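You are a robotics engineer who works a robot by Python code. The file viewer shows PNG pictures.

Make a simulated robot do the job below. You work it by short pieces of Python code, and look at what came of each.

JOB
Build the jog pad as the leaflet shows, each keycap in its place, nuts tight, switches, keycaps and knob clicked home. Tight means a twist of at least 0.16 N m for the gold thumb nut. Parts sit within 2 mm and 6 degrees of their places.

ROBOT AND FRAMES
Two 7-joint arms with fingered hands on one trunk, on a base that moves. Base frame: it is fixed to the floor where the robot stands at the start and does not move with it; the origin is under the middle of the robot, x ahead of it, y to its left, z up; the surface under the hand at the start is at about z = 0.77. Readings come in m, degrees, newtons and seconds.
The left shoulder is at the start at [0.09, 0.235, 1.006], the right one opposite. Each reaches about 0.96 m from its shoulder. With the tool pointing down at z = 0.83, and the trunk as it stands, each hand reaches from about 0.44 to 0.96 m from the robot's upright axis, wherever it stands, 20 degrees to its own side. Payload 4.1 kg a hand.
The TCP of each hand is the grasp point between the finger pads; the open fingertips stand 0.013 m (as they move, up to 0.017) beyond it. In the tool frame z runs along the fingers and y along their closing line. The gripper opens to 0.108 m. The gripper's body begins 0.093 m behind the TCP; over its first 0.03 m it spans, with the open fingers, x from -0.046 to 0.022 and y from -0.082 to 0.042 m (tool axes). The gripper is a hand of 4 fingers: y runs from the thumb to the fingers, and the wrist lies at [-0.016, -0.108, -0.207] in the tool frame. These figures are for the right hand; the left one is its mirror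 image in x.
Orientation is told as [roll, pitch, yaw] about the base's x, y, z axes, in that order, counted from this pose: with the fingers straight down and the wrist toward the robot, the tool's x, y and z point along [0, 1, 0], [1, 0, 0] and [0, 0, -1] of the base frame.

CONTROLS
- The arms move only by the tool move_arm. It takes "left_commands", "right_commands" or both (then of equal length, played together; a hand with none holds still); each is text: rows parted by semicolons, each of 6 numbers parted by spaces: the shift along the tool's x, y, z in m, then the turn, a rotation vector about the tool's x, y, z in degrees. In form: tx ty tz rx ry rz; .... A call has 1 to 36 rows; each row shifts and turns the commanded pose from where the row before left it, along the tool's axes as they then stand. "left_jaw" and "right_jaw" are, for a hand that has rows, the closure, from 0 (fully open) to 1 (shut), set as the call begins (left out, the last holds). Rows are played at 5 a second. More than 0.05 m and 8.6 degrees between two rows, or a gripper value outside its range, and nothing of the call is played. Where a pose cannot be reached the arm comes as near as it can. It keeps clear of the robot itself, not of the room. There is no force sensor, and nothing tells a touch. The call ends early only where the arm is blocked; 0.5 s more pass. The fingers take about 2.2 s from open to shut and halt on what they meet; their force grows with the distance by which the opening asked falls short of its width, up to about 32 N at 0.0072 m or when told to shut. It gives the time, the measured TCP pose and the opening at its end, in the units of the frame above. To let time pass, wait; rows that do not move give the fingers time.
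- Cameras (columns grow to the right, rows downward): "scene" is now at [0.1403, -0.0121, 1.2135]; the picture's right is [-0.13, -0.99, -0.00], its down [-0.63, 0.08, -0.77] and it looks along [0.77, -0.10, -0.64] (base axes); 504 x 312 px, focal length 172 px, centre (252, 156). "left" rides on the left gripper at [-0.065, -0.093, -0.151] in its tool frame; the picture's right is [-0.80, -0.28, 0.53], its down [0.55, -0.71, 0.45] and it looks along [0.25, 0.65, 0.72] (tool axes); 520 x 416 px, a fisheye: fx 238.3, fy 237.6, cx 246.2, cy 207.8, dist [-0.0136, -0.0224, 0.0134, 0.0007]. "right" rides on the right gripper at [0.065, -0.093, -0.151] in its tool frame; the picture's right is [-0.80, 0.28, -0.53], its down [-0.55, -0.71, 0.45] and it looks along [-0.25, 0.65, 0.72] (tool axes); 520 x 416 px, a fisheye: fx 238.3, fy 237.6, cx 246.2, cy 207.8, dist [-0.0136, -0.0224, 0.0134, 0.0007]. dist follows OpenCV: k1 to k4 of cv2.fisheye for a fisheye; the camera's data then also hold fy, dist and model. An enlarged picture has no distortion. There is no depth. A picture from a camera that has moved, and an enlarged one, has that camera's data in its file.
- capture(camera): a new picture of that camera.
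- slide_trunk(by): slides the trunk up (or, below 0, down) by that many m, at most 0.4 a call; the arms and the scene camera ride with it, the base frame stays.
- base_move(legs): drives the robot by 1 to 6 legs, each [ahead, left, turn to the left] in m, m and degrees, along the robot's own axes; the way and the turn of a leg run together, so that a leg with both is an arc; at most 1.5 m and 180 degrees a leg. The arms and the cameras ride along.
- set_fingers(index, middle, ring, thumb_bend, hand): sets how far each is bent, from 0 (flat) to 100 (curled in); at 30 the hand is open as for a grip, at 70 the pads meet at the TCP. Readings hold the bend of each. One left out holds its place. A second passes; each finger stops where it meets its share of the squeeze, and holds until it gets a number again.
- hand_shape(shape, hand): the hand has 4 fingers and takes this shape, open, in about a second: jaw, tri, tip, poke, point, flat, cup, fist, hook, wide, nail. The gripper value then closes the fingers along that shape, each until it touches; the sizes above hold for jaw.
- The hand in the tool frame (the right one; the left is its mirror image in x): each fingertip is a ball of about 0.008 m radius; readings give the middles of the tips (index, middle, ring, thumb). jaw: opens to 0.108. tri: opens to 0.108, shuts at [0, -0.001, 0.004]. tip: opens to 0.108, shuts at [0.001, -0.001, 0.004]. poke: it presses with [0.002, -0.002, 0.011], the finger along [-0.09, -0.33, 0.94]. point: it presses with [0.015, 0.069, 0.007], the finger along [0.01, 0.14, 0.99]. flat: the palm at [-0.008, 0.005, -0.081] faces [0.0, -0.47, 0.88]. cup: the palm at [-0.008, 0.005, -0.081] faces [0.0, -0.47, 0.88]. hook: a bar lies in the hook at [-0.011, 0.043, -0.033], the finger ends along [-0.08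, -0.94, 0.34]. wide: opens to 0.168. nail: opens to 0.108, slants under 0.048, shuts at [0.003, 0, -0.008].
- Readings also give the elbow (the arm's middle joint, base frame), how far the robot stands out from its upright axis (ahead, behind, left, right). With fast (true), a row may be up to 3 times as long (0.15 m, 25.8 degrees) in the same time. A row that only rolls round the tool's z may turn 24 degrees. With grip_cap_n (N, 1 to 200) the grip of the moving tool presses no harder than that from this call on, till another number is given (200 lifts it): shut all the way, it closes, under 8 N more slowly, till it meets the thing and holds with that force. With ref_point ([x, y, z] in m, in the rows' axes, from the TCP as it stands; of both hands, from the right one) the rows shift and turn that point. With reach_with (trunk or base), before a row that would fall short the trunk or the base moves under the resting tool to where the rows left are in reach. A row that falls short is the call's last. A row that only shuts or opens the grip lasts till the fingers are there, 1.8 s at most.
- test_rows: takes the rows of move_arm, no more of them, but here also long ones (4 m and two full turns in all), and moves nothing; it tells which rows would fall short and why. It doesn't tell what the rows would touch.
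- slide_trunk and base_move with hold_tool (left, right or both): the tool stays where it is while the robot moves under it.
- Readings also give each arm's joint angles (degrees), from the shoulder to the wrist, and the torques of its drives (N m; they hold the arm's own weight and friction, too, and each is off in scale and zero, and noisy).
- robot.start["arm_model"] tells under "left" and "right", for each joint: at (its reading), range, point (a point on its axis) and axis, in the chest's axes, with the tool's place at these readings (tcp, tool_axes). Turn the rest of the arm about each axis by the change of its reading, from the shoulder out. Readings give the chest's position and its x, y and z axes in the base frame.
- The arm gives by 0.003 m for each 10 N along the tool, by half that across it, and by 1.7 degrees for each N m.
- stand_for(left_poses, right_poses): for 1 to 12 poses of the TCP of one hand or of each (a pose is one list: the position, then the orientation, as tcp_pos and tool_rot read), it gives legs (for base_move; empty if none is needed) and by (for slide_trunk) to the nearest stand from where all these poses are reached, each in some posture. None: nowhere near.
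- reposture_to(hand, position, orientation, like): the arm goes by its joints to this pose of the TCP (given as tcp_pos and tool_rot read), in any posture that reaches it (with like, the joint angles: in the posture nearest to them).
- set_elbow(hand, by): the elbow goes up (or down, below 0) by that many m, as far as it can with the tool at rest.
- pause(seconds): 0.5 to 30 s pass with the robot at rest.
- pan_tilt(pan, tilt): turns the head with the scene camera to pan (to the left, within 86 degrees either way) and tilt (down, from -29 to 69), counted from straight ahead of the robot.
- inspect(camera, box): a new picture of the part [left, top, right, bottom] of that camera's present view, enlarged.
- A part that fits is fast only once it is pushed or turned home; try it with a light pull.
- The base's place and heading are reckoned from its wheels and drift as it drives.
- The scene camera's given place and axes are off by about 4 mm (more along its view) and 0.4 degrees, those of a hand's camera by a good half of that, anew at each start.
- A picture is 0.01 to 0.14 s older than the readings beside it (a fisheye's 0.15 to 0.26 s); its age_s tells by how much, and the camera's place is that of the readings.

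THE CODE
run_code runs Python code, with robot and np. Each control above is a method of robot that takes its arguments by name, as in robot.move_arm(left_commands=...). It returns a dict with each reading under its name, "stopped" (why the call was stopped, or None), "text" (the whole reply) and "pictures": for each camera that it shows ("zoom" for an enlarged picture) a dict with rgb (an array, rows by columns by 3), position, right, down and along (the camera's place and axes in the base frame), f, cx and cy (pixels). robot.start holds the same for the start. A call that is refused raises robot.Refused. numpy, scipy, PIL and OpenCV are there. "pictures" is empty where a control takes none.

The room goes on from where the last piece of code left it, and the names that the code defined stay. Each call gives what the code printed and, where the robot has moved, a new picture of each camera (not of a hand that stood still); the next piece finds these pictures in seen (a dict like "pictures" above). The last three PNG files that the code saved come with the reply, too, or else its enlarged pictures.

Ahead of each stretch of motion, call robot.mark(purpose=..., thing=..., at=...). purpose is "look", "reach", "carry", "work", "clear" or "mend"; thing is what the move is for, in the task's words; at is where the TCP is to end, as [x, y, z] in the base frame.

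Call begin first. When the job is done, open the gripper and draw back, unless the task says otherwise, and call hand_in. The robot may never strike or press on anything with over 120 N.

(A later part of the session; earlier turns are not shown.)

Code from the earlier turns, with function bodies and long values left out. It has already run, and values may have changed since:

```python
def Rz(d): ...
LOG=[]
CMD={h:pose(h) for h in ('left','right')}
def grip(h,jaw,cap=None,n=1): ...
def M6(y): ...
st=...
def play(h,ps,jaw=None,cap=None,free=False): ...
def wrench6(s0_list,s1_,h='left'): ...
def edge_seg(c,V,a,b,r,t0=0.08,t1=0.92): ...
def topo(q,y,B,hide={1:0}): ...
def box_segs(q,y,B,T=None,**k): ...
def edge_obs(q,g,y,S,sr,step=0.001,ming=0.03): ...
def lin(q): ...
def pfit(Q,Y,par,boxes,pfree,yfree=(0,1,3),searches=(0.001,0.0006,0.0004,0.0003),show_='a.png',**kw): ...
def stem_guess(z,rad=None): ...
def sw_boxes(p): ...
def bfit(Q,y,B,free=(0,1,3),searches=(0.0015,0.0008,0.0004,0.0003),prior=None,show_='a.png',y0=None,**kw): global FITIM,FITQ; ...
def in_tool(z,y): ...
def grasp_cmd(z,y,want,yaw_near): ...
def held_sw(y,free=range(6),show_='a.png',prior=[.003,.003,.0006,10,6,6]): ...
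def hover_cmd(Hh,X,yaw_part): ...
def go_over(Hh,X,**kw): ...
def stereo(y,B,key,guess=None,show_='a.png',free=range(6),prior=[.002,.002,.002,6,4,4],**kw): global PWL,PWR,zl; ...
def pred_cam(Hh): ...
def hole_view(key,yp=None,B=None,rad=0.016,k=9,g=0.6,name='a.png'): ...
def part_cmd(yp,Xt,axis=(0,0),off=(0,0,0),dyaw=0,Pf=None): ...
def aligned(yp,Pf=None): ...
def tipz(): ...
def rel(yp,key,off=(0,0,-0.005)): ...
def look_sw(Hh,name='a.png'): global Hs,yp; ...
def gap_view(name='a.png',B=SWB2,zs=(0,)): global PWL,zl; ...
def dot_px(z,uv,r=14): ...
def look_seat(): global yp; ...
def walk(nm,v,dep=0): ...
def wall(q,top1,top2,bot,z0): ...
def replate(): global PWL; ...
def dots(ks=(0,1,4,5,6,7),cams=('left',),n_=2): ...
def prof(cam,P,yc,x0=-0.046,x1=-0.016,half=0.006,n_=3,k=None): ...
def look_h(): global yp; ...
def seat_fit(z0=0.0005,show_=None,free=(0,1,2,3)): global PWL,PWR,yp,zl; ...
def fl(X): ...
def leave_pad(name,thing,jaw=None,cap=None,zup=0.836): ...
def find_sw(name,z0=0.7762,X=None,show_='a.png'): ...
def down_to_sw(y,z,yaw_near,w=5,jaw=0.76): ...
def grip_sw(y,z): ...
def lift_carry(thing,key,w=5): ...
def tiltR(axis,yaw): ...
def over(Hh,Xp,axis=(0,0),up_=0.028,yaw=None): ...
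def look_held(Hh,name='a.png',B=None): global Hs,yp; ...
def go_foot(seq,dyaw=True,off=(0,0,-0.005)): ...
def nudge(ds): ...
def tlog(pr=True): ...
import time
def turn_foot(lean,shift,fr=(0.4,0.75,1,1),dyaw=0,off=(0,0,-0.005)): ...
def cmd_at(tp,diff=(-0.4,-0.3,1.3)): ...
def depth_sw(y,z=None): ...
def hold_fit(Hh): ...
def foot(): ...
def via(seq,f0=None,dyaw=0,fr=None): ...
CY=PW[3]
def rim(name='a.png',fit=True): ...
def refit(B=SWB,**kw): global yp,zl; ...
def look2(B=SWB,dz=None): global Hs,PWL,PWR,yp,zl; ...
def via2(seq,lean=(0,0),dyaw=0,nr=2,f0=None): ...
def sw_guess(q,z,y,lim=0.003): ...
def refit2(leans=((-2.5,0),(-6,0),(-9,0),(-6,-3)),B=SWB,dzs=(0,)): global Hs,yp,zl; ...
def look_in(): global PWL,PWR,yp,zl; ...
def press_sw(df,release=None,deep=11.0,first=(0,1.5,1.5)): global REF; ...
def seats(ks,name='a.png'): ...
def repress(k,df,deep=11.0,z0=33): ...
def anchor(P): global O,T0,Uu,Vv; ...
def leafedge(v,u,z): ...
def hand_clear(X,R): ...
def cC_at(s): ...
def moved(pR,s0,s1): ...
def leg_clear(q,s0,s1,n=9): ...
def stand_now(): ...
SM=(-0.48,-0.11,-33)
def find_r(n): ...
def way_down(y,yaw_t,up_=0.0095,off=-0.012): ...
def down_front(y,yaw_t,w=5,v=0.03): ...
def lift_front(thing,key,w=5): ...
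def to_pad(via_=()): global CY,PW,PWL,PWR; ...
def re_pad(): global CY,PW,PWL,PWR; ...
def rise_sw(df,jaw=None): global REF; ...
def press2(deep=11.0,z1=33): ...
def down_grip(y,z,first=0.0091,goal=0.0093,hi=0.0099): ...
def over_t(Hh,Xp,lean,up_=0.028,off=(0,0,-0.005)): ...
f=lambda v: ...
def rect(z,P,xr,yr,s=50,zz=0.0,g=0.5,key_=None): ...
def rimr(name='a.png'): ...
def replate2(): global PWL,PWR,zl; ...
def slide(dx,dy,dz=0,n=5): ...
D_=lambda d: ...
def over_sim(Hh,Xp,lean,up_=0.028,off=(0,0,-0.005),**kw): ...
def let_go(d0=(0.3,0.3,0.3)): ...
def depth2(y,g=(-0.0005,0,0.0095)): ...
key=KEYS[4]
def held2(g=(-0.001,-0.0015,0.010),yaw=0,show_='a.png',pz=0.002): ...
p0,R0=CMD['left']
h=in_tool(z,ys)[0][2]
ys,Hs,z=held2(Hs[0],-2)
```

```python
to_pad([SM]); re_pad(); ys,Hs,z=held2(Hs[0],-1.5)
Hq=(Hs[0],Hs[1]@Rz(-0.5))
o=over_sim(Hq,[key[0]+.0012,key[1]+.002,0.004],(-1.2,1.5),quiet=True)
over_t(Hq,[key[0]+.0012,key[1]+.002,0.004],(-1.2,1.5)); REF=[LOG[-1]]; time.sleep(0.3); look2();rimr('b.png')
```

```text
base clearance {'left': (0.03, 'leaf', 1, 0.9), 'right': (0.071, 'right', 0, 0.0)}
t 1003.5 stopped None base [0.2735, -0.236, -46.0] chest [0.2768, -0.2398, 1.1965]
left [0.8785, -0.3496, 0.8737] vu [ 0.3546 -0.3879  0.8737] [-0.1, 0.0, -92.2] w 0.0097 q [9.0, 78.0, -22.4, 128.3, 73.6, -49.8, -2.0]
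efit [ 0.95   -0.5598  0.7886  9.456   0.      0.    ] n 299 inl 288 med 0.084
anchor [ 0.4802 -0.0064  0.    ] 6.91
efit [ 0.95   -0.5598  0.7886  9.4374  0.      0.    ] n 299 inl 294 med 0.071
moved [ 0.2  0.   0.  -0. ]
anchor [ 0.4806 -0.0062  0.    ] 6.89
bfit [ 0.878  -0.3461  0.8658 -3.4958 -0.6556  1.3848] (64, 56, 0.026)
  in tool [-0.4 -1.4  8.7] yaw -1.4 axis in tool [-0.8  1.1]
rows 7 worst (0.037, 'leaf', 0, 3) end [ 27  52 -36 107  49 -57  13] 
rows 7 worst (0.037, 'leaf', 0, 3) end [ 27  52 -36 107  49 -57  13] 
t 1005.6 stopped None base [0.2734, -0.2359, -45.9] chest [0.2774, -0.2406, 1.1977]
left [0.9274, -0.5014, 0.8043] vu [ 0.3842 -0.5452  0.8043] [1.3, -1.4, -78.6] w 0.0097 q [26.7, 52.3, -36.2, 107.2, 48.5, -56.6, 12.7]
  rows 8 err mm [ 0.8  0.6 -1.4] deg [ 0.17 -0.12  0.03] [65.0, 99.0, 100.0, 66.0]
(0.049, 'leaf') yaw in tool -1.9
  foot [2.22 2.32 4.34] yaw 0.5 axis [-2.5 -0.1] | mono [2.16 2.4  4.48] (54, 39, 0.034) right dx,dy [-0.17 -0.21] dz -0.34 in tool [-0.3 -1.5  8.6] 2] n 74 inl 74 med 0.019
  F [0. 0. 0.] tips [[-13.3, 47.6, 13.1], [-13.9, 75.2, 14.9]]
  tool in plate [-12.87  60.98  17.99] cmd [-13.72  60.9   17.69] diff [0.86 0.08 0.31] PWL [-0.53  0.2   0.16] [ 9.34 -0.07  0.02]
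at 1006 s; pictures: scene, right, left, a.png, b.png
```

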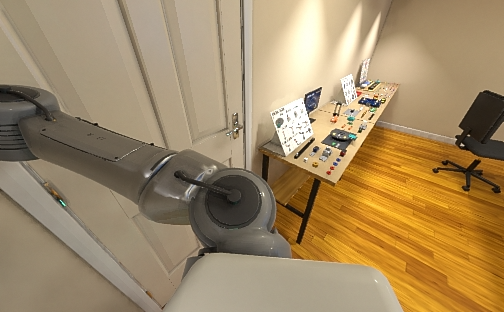

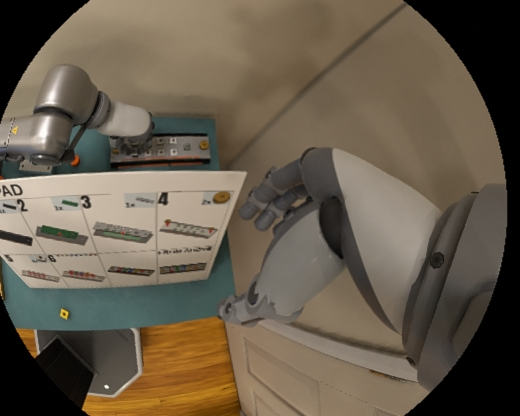

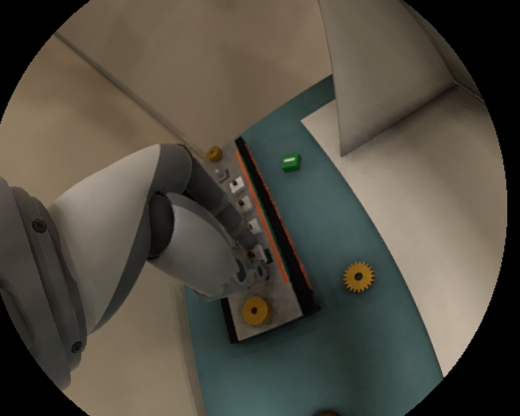

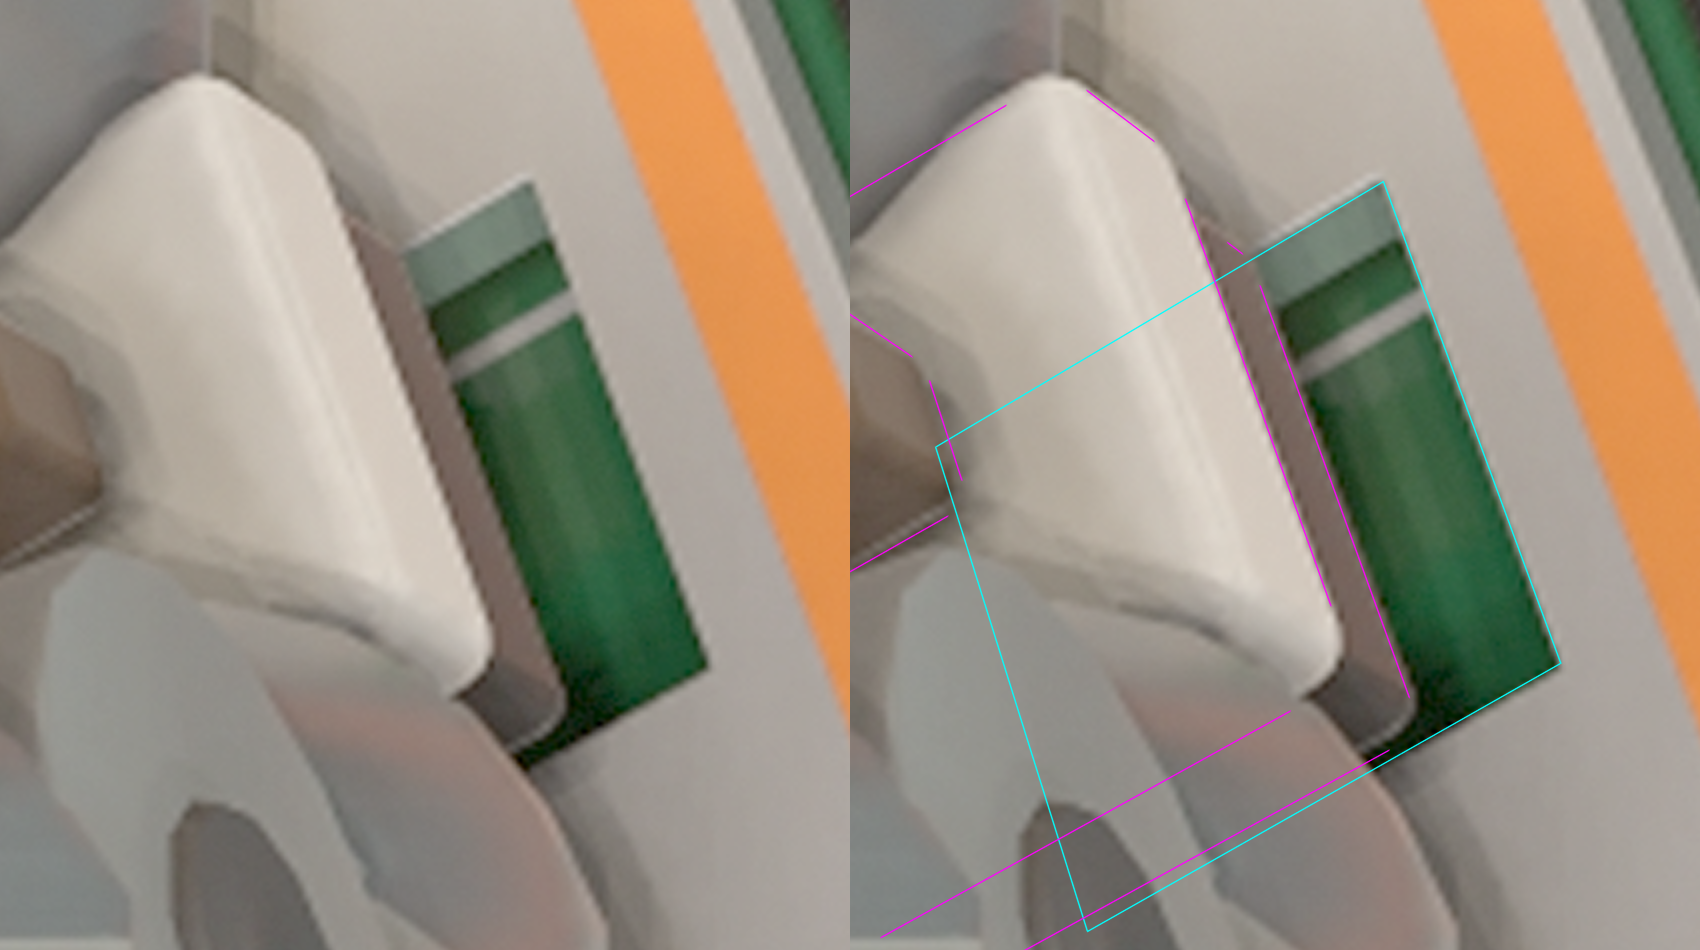

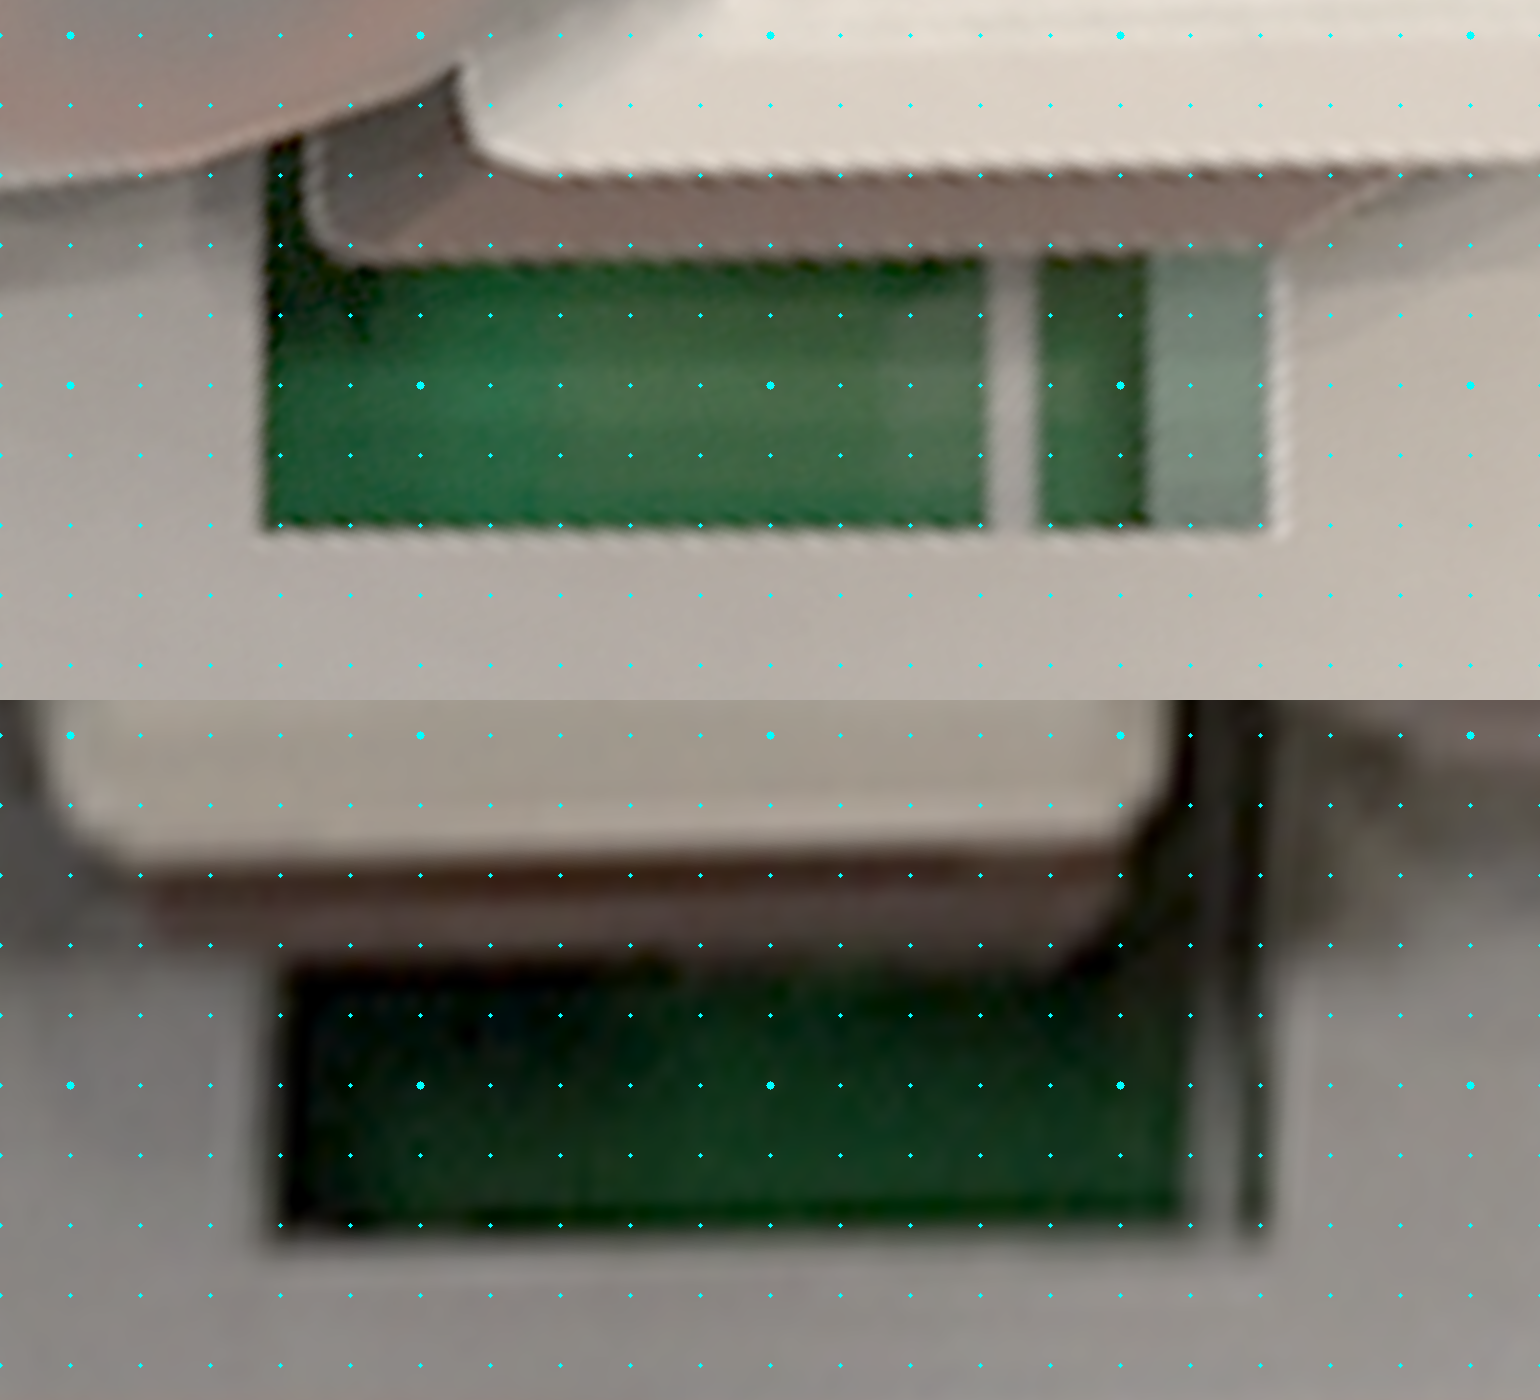

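```python
via([(1.5,1.6,3.2),(0.8,0.9,2.0),(0.3,0.4,1.0),(0.3,0.4,1.0)]);look2();rimr('b.png')
```

```text
t 1007.1 stopped None base [0.2734, -0.2359, -45.9] chest [0.2774, -0.2407, 1.1978]
left [0.9263, -0.503, 0.8024] vu [ 0.3829 -0.5466  0.8024] [1.4, -1.4, -78.6] w 0.0097 q [26.7, 51.9, -36.4, 107.0, 48.1, -56.5, 12.8]
  rows 4 err mm [1.3 1.2 0.1] deg [ 0.19 -0.22  0.04] [65.0, 99.0, 100.0, 66.0]
  foot [-0.93  1.28  1.22] yaw 1.6 axis [ 2.2 -3.4] | mono [-0.97  1.33  1.3 ] (65, 30, 0.159) right dx,dy [ 0.3  -0.13] dz -0.21 in tool [-0.7 -1.9  8.8] 5] n 65 inl 65 med 0.021
  F [-0.4 -0.   0.3] tips [[-15.6, 46.0, 10.2], [-16.2, 73.5, 12.0]]
  tool in plate [-15.19  59.32  15.06] cmd [-15.64  58.99  14.35] diff [0.45 0.33 0.71] PWL [ 0.58  0.23 -0.06] [9.45 0.06 0.02]
at 1007 s; pictures: scene, a.png, b.png
```

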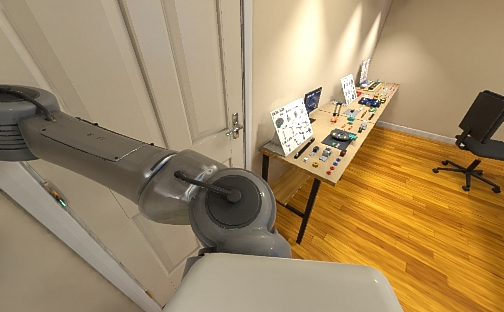

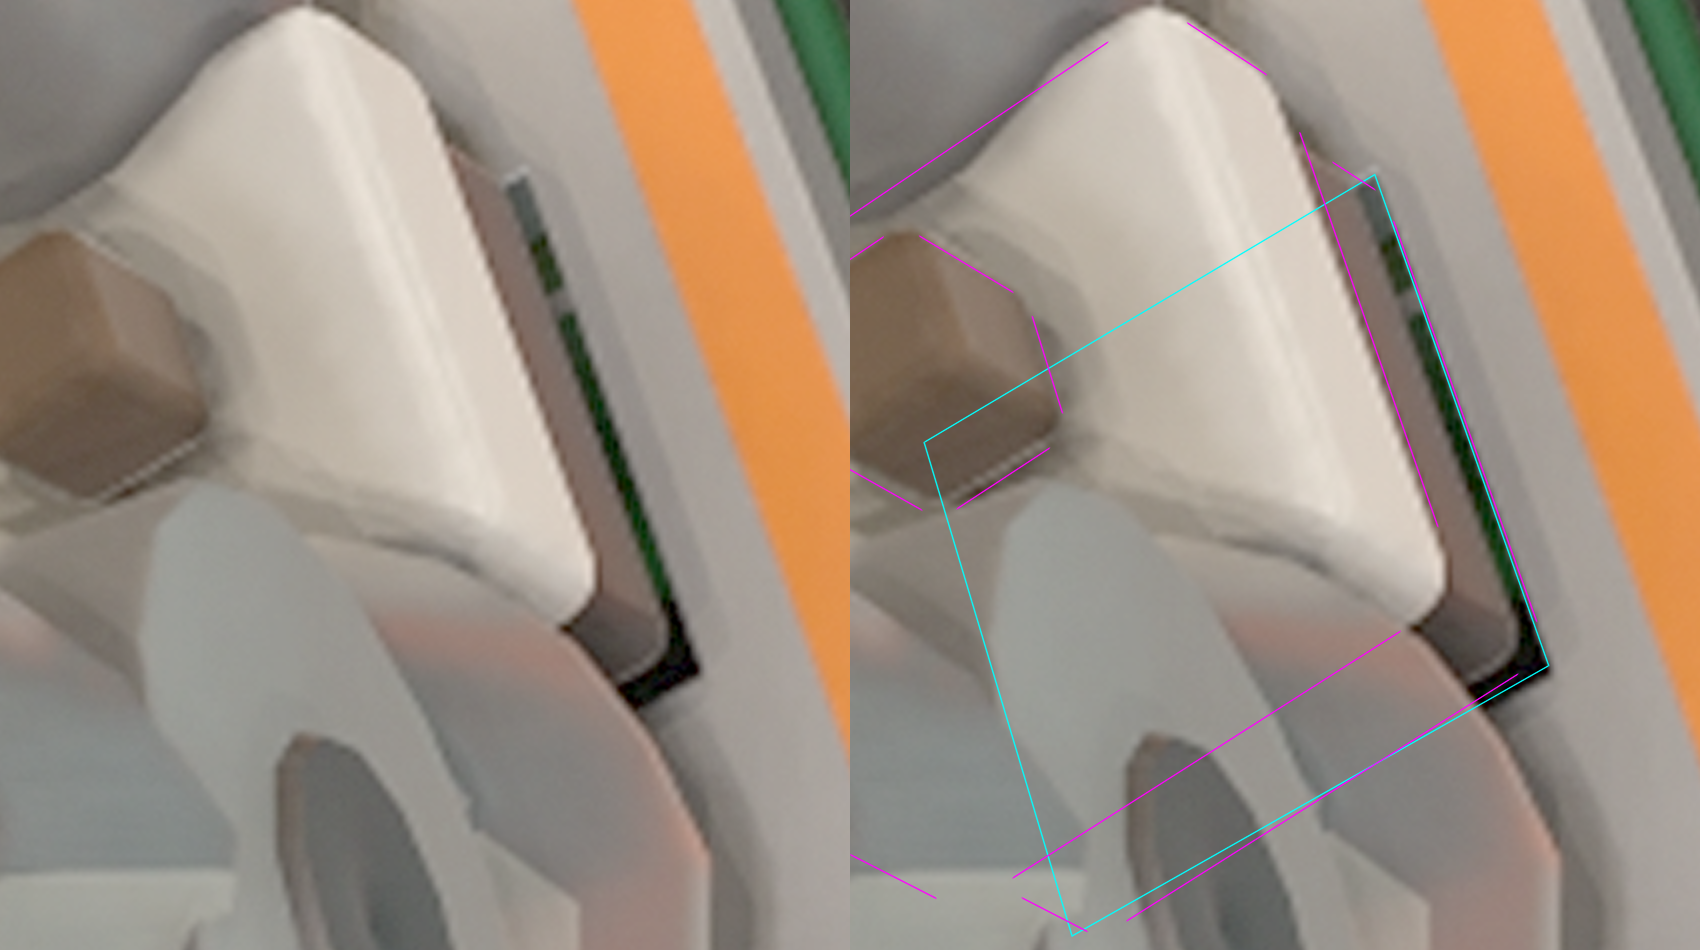

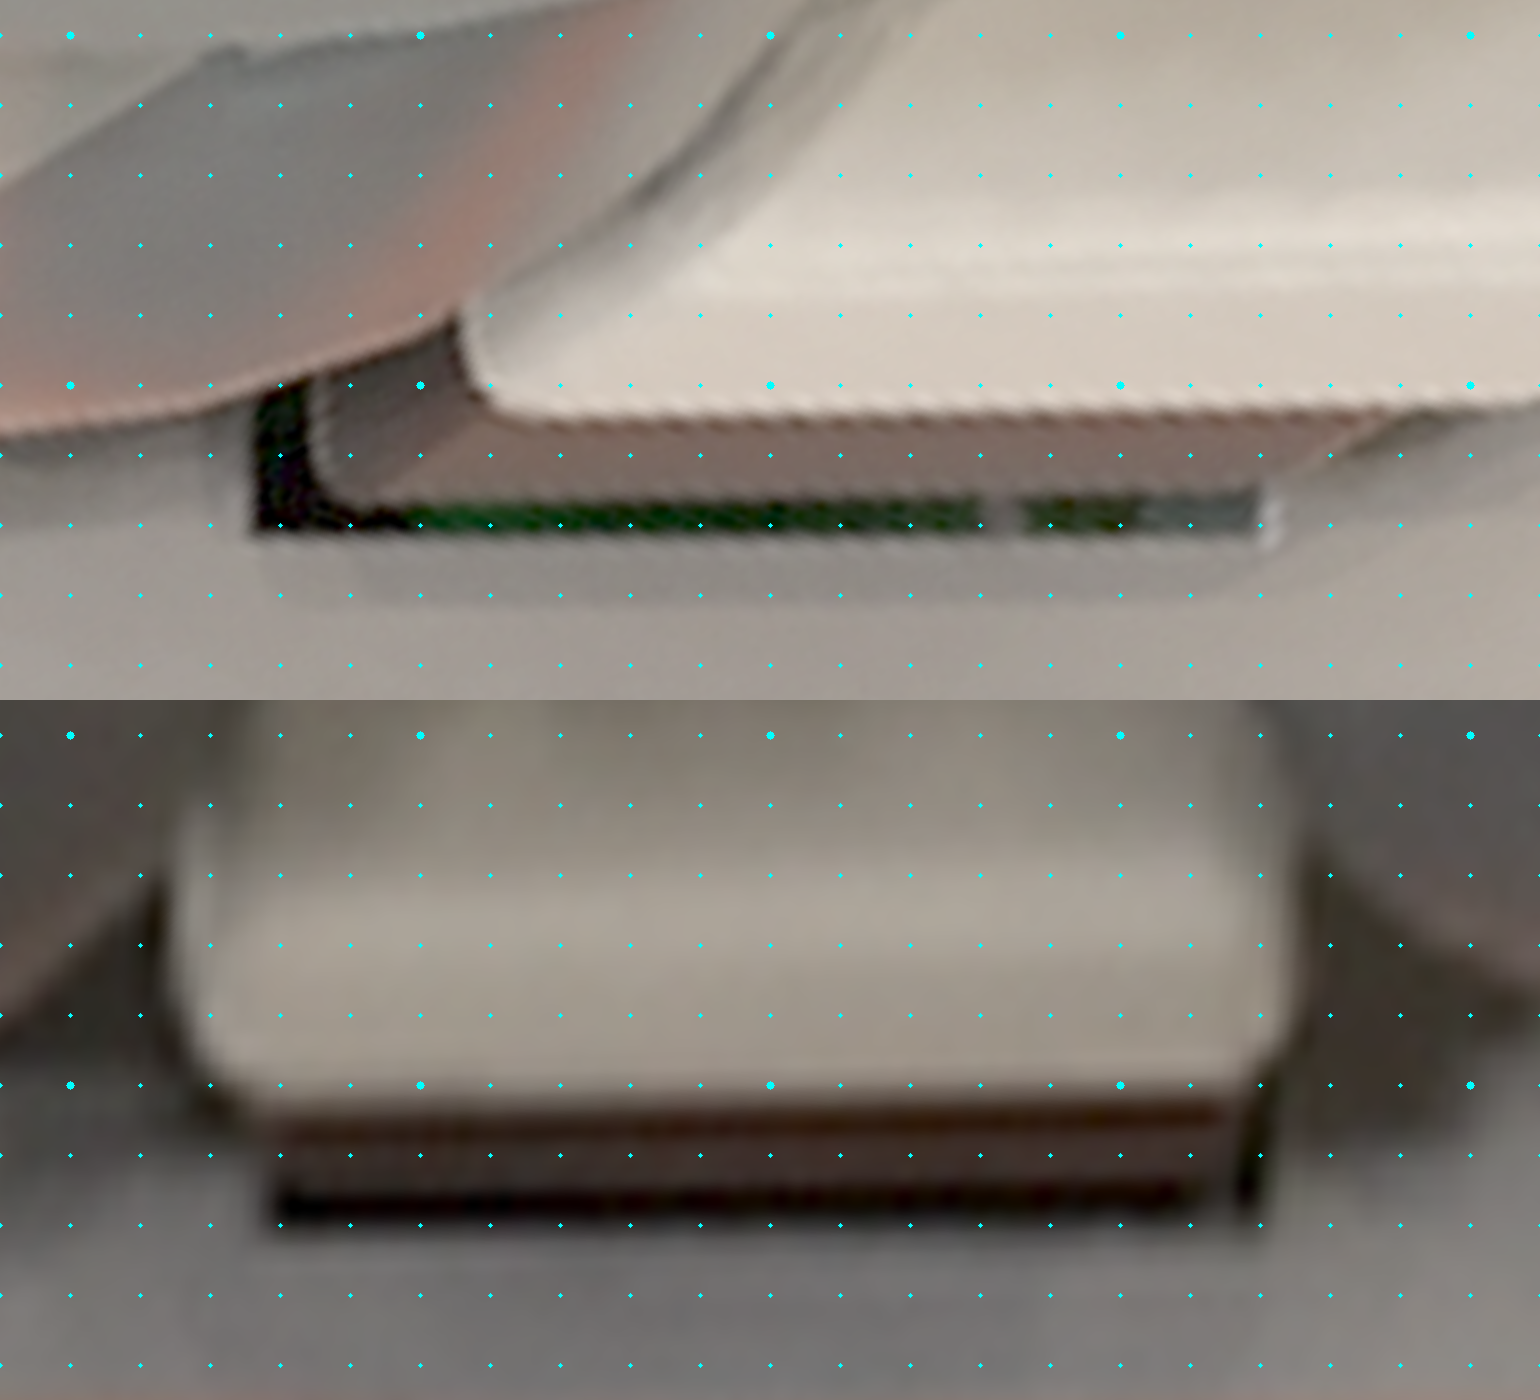

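```python
p0,R0=CMD['left'];play('left',[(p0+Rz(CY)@np.array(d)/1000,R0) for d in ((0.25,-0.2,-0.5),(0.45,-0.3,-1.0),(0.5,-0.35,-1.5),(0.5,-0.35,-2.1))])
replate2();tlog();print('  F',np.round(wrench6(REF,st)[0][:3],1),'tips',tipz().tolist());rimr()
```

```text
t 1008.1 stopped None base [0.2734, -0.2359, -45.9] chest [0.2774, -0.2406, 1.1978]
left [0.9267, -0.5049, 0.8009] vu [ 0.3831 -0.5486  0.8009] [1.3, -1.4, -78.6] w 0.0097 q [26.8, 51.7, -36.6, 106.6, 48.0, -56.3, 12.6]
  rows 4 err mm [ 1.1 -0.4  0.7] deg [ 0.17 -0.12  0.03] [65.0, 99.0, 100.0, 66.0]
  tool in plate [-14.12  58.87  14.5 ] cmd [-15.14  58.64  12.25] diff [1.03 0.23 2.25] PWL [-0.49  0.84 -3.17] [9.38 0.06 0.08]
  F [-1.  -1.6 -1.5] tips [[-14.5, 45.5, 9.6], [-15.2, 73.1, 11.4]]
at 1008 s; pictures: scene, a.png
```

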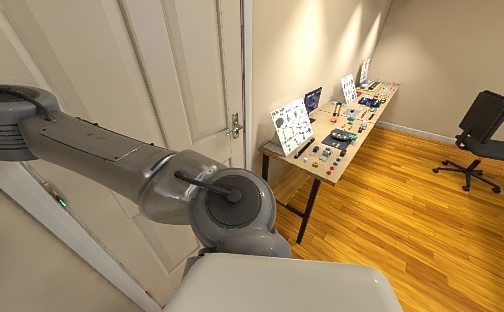

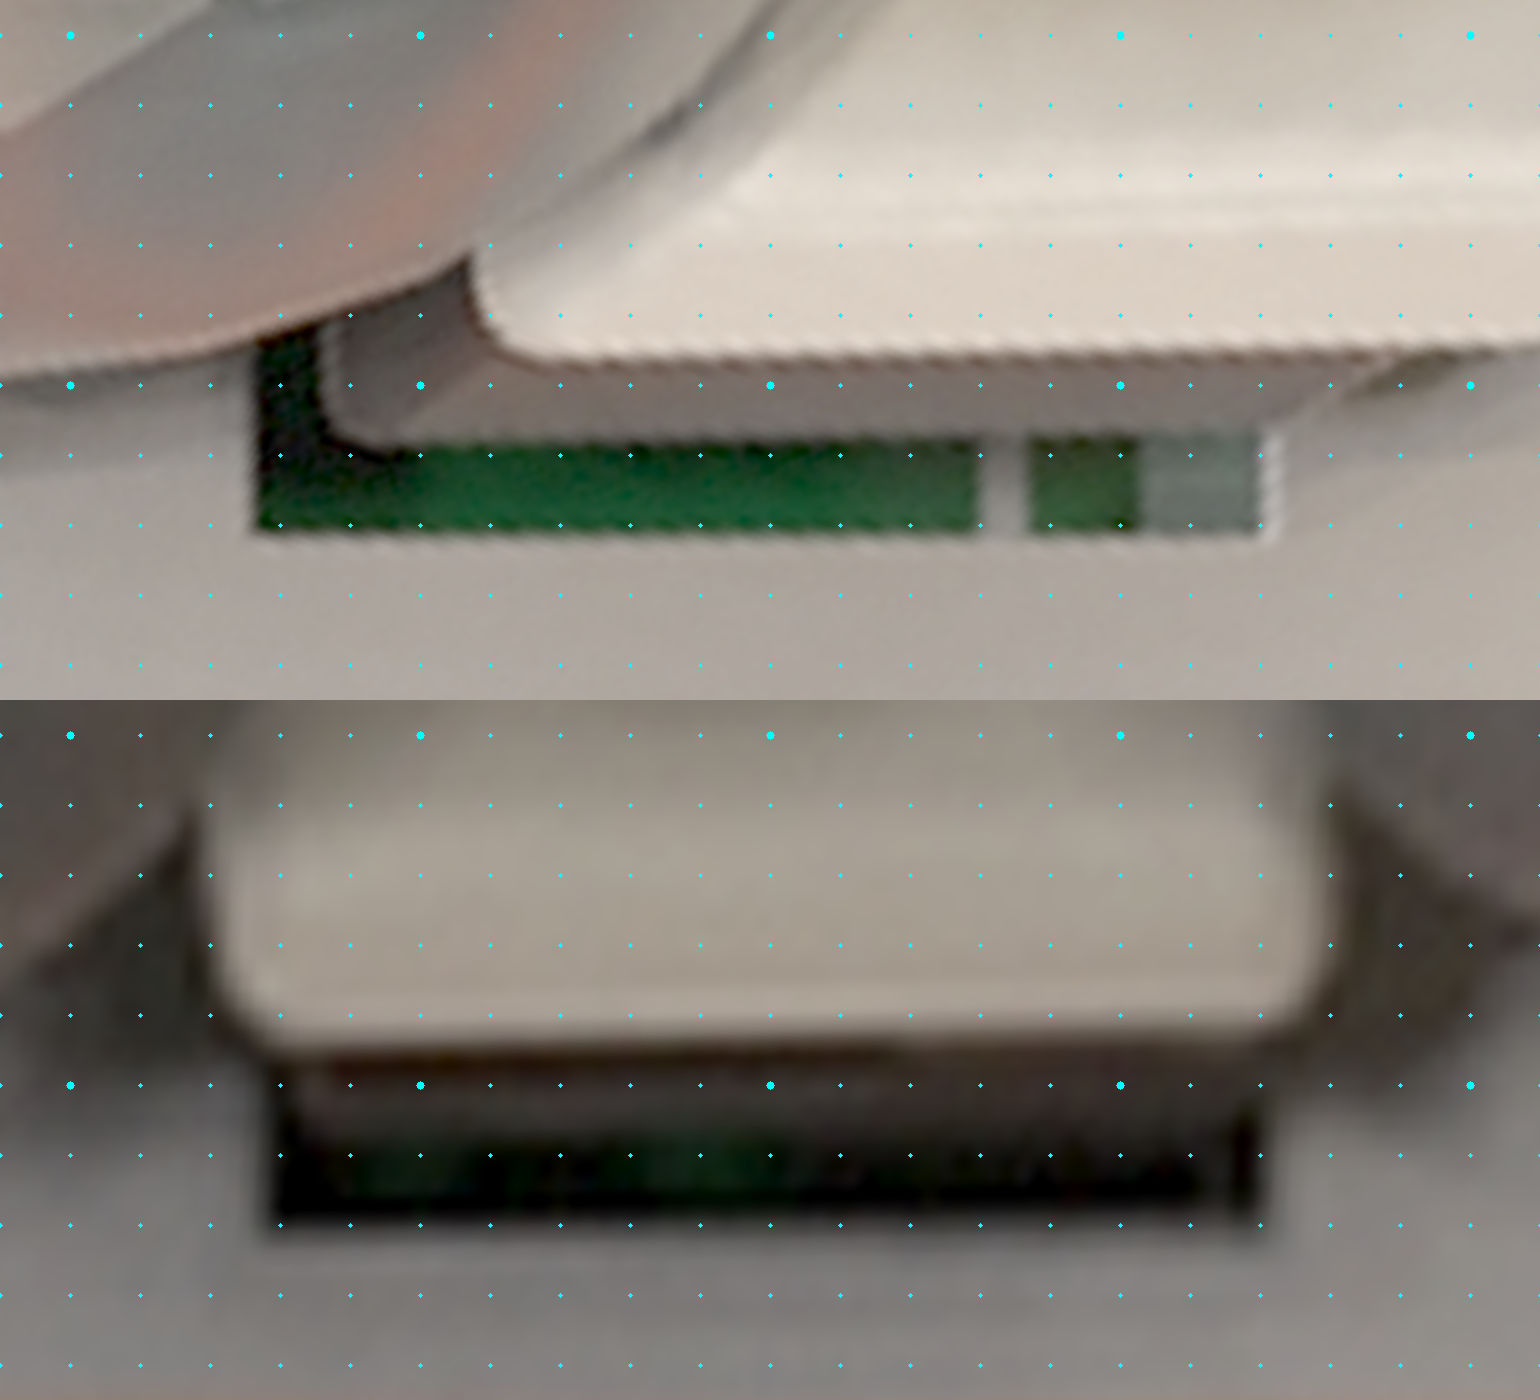

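```python
slide(-0.55,0.25,-0.1,n=3)
```

```text
t 1008.8 stopped None base [0.2734, -0.2359, -45.9] chest [0.2774, -0.2407, 1.1977]
left [0.9268, -0.505, 0.801] vu [ 0.3832 -0.5487  0.801 ] [1.4, -1.4, -78.6] w 0.0097 q [26.8, 51.7, -36.6, 106.6, 47.9, -56.3, 12.6]
  rows 3 err mm [ 1.8 -0.7  0.9] deg [ 0.19 -0.22  0.04] [65.0, 99.0, 100.0, 66.0]
  tool in plate [-14.24  58.61  13.29] cmd [-15.69  58.89  12.15] diff [ 1.45 -0.27  1.14] PWL [-0.3   1.08 -1.77] [9.41 0.02 0.02]
  F [-0.4  0.1  0.4] tips [[-14.6, 45.3, 8.4], [-15.3, 72.8, 10.2]]
at 1009 s; pictures: scene, a.png
```

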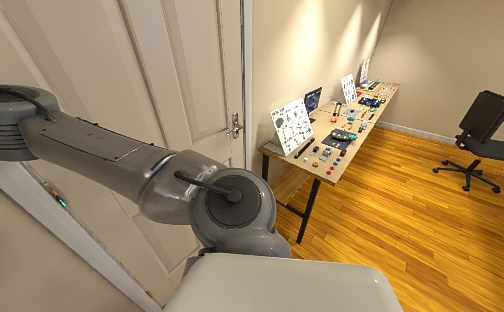

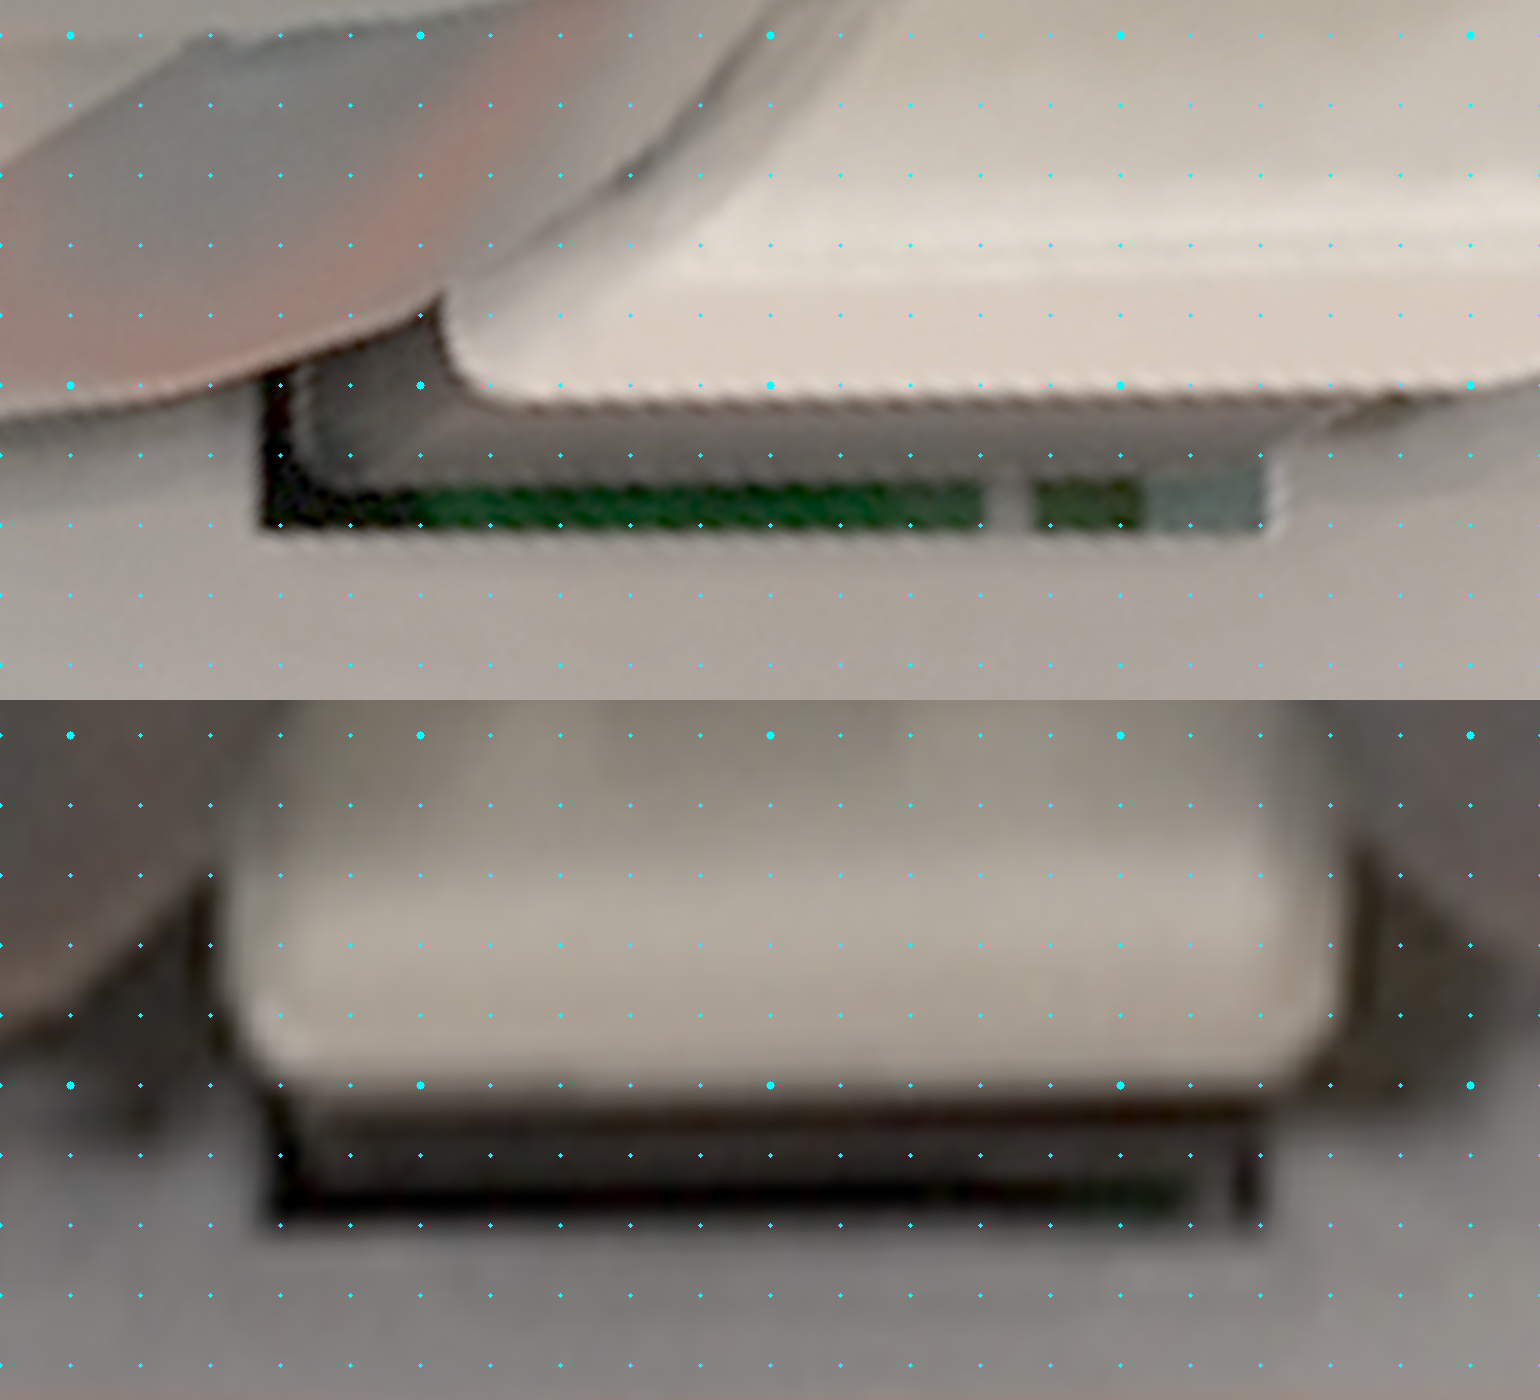

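```python
slide(-0.7,0.45,0,n=3)
```

```text
t 1009.7 stopped None base [0.2734, -0.2359, -45.9] chest [0.2774, -0.2406, 1.1978]
left [0.9261, -0.5036, 0.8] vu [ 0.3827 -0.5472  0.8   ] [1.4, -1.4, -78.6] w 0.0098 q [26.6, 51.7, -36.6, 106.8, 47.8, -56.3, 12.7]
  rows 3 err mm [ 1.9  0.4 -0.1] deg [ 0.19 -0.22  0.04] [65.0, 99.0, 100.0, 66.0]
  tool in plate [-14.99  59.31  13.87] cmd [-16.39  59.34  12.15] diff [ 1.4  -0.03  1.72] PWL [-0.05 -1.38 -1.36] [ 9.42 -0.05  0.02]
  F [-1.4 -1.   0.4] tips [[-15.4, 46.0, 9.0], [-16.0, 73.5, 10.8]]
at 1010 s; pictures: scene, a.png
```

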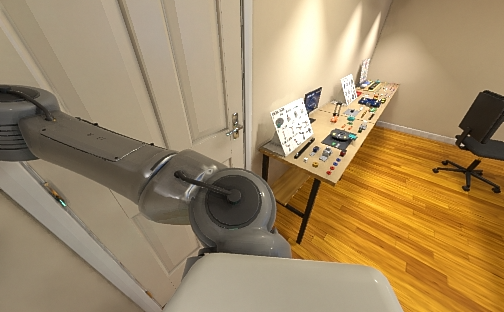

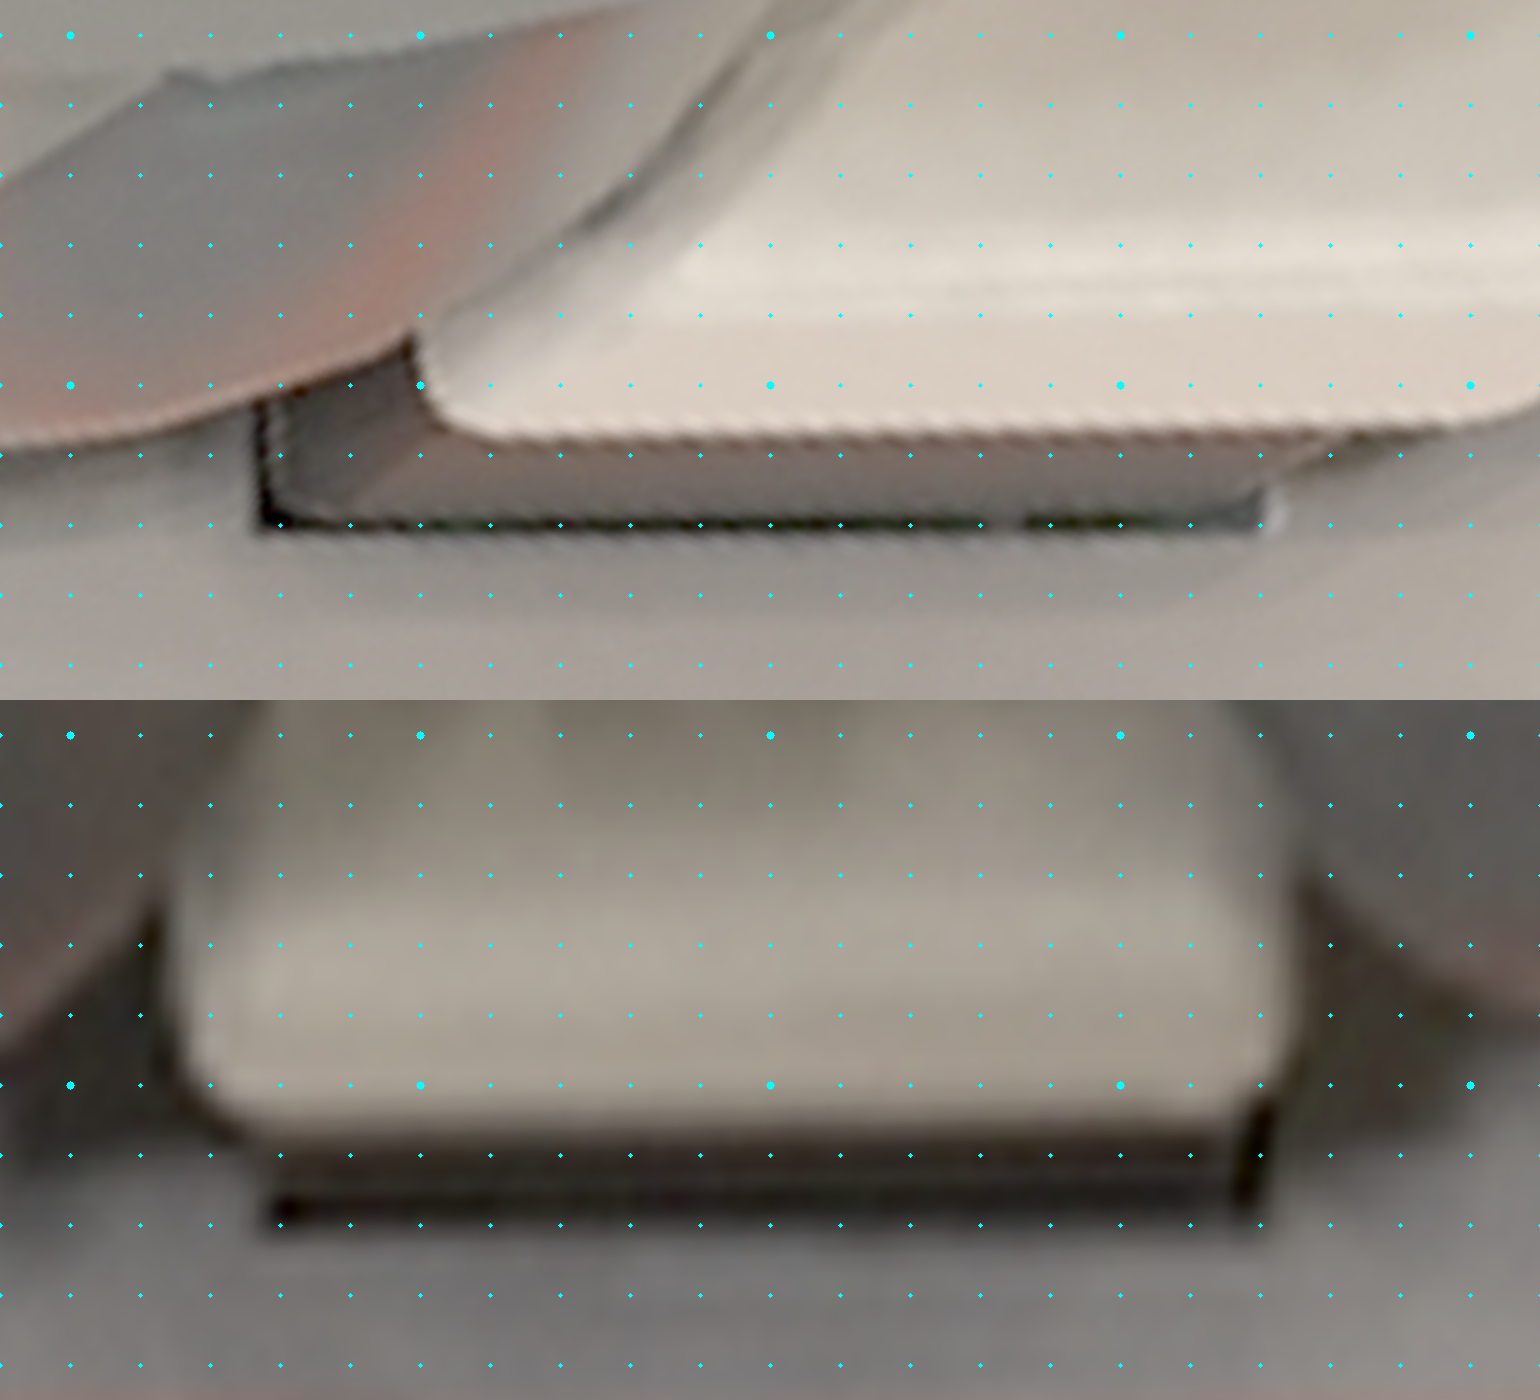

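```python
slide(0.0,-0.1,-1.3,n=3)
```

```text
t 1010.3 stopped None base [0.2734, -0.2359, -45.9] chest [0.2772, -0.2406, 1.1978]
left [0.926, -0.5034, 0.7999] vu [ 0.3826 -0.547   0.7999] [1.3, -1.4, -78.6] w 0.0098 q [26.7, 51.7, -36.6, 106.7, 47.9, -56.3, 12.7]
  rows 3 err mm [1.7 0.7 1.1] deg [ 0.17 -0.12  0.03] [65.0, 99.0, 100.0, 66.0]
  tool in plate [-15.24  59.28  13.18] cmd [-16.39  59.24  10.85] diff [1.15 0.05 2.34] PWL [ 0.07 -1.17 -0.72] [ 9.38 -0.02 -0.01]
  F [0.3 0.2 2.5] tips [[-15.6, 45.9, 8.3], [-16.3, 73.5, 10.1]]
at 1010 s; pictures: scene, a.png
```

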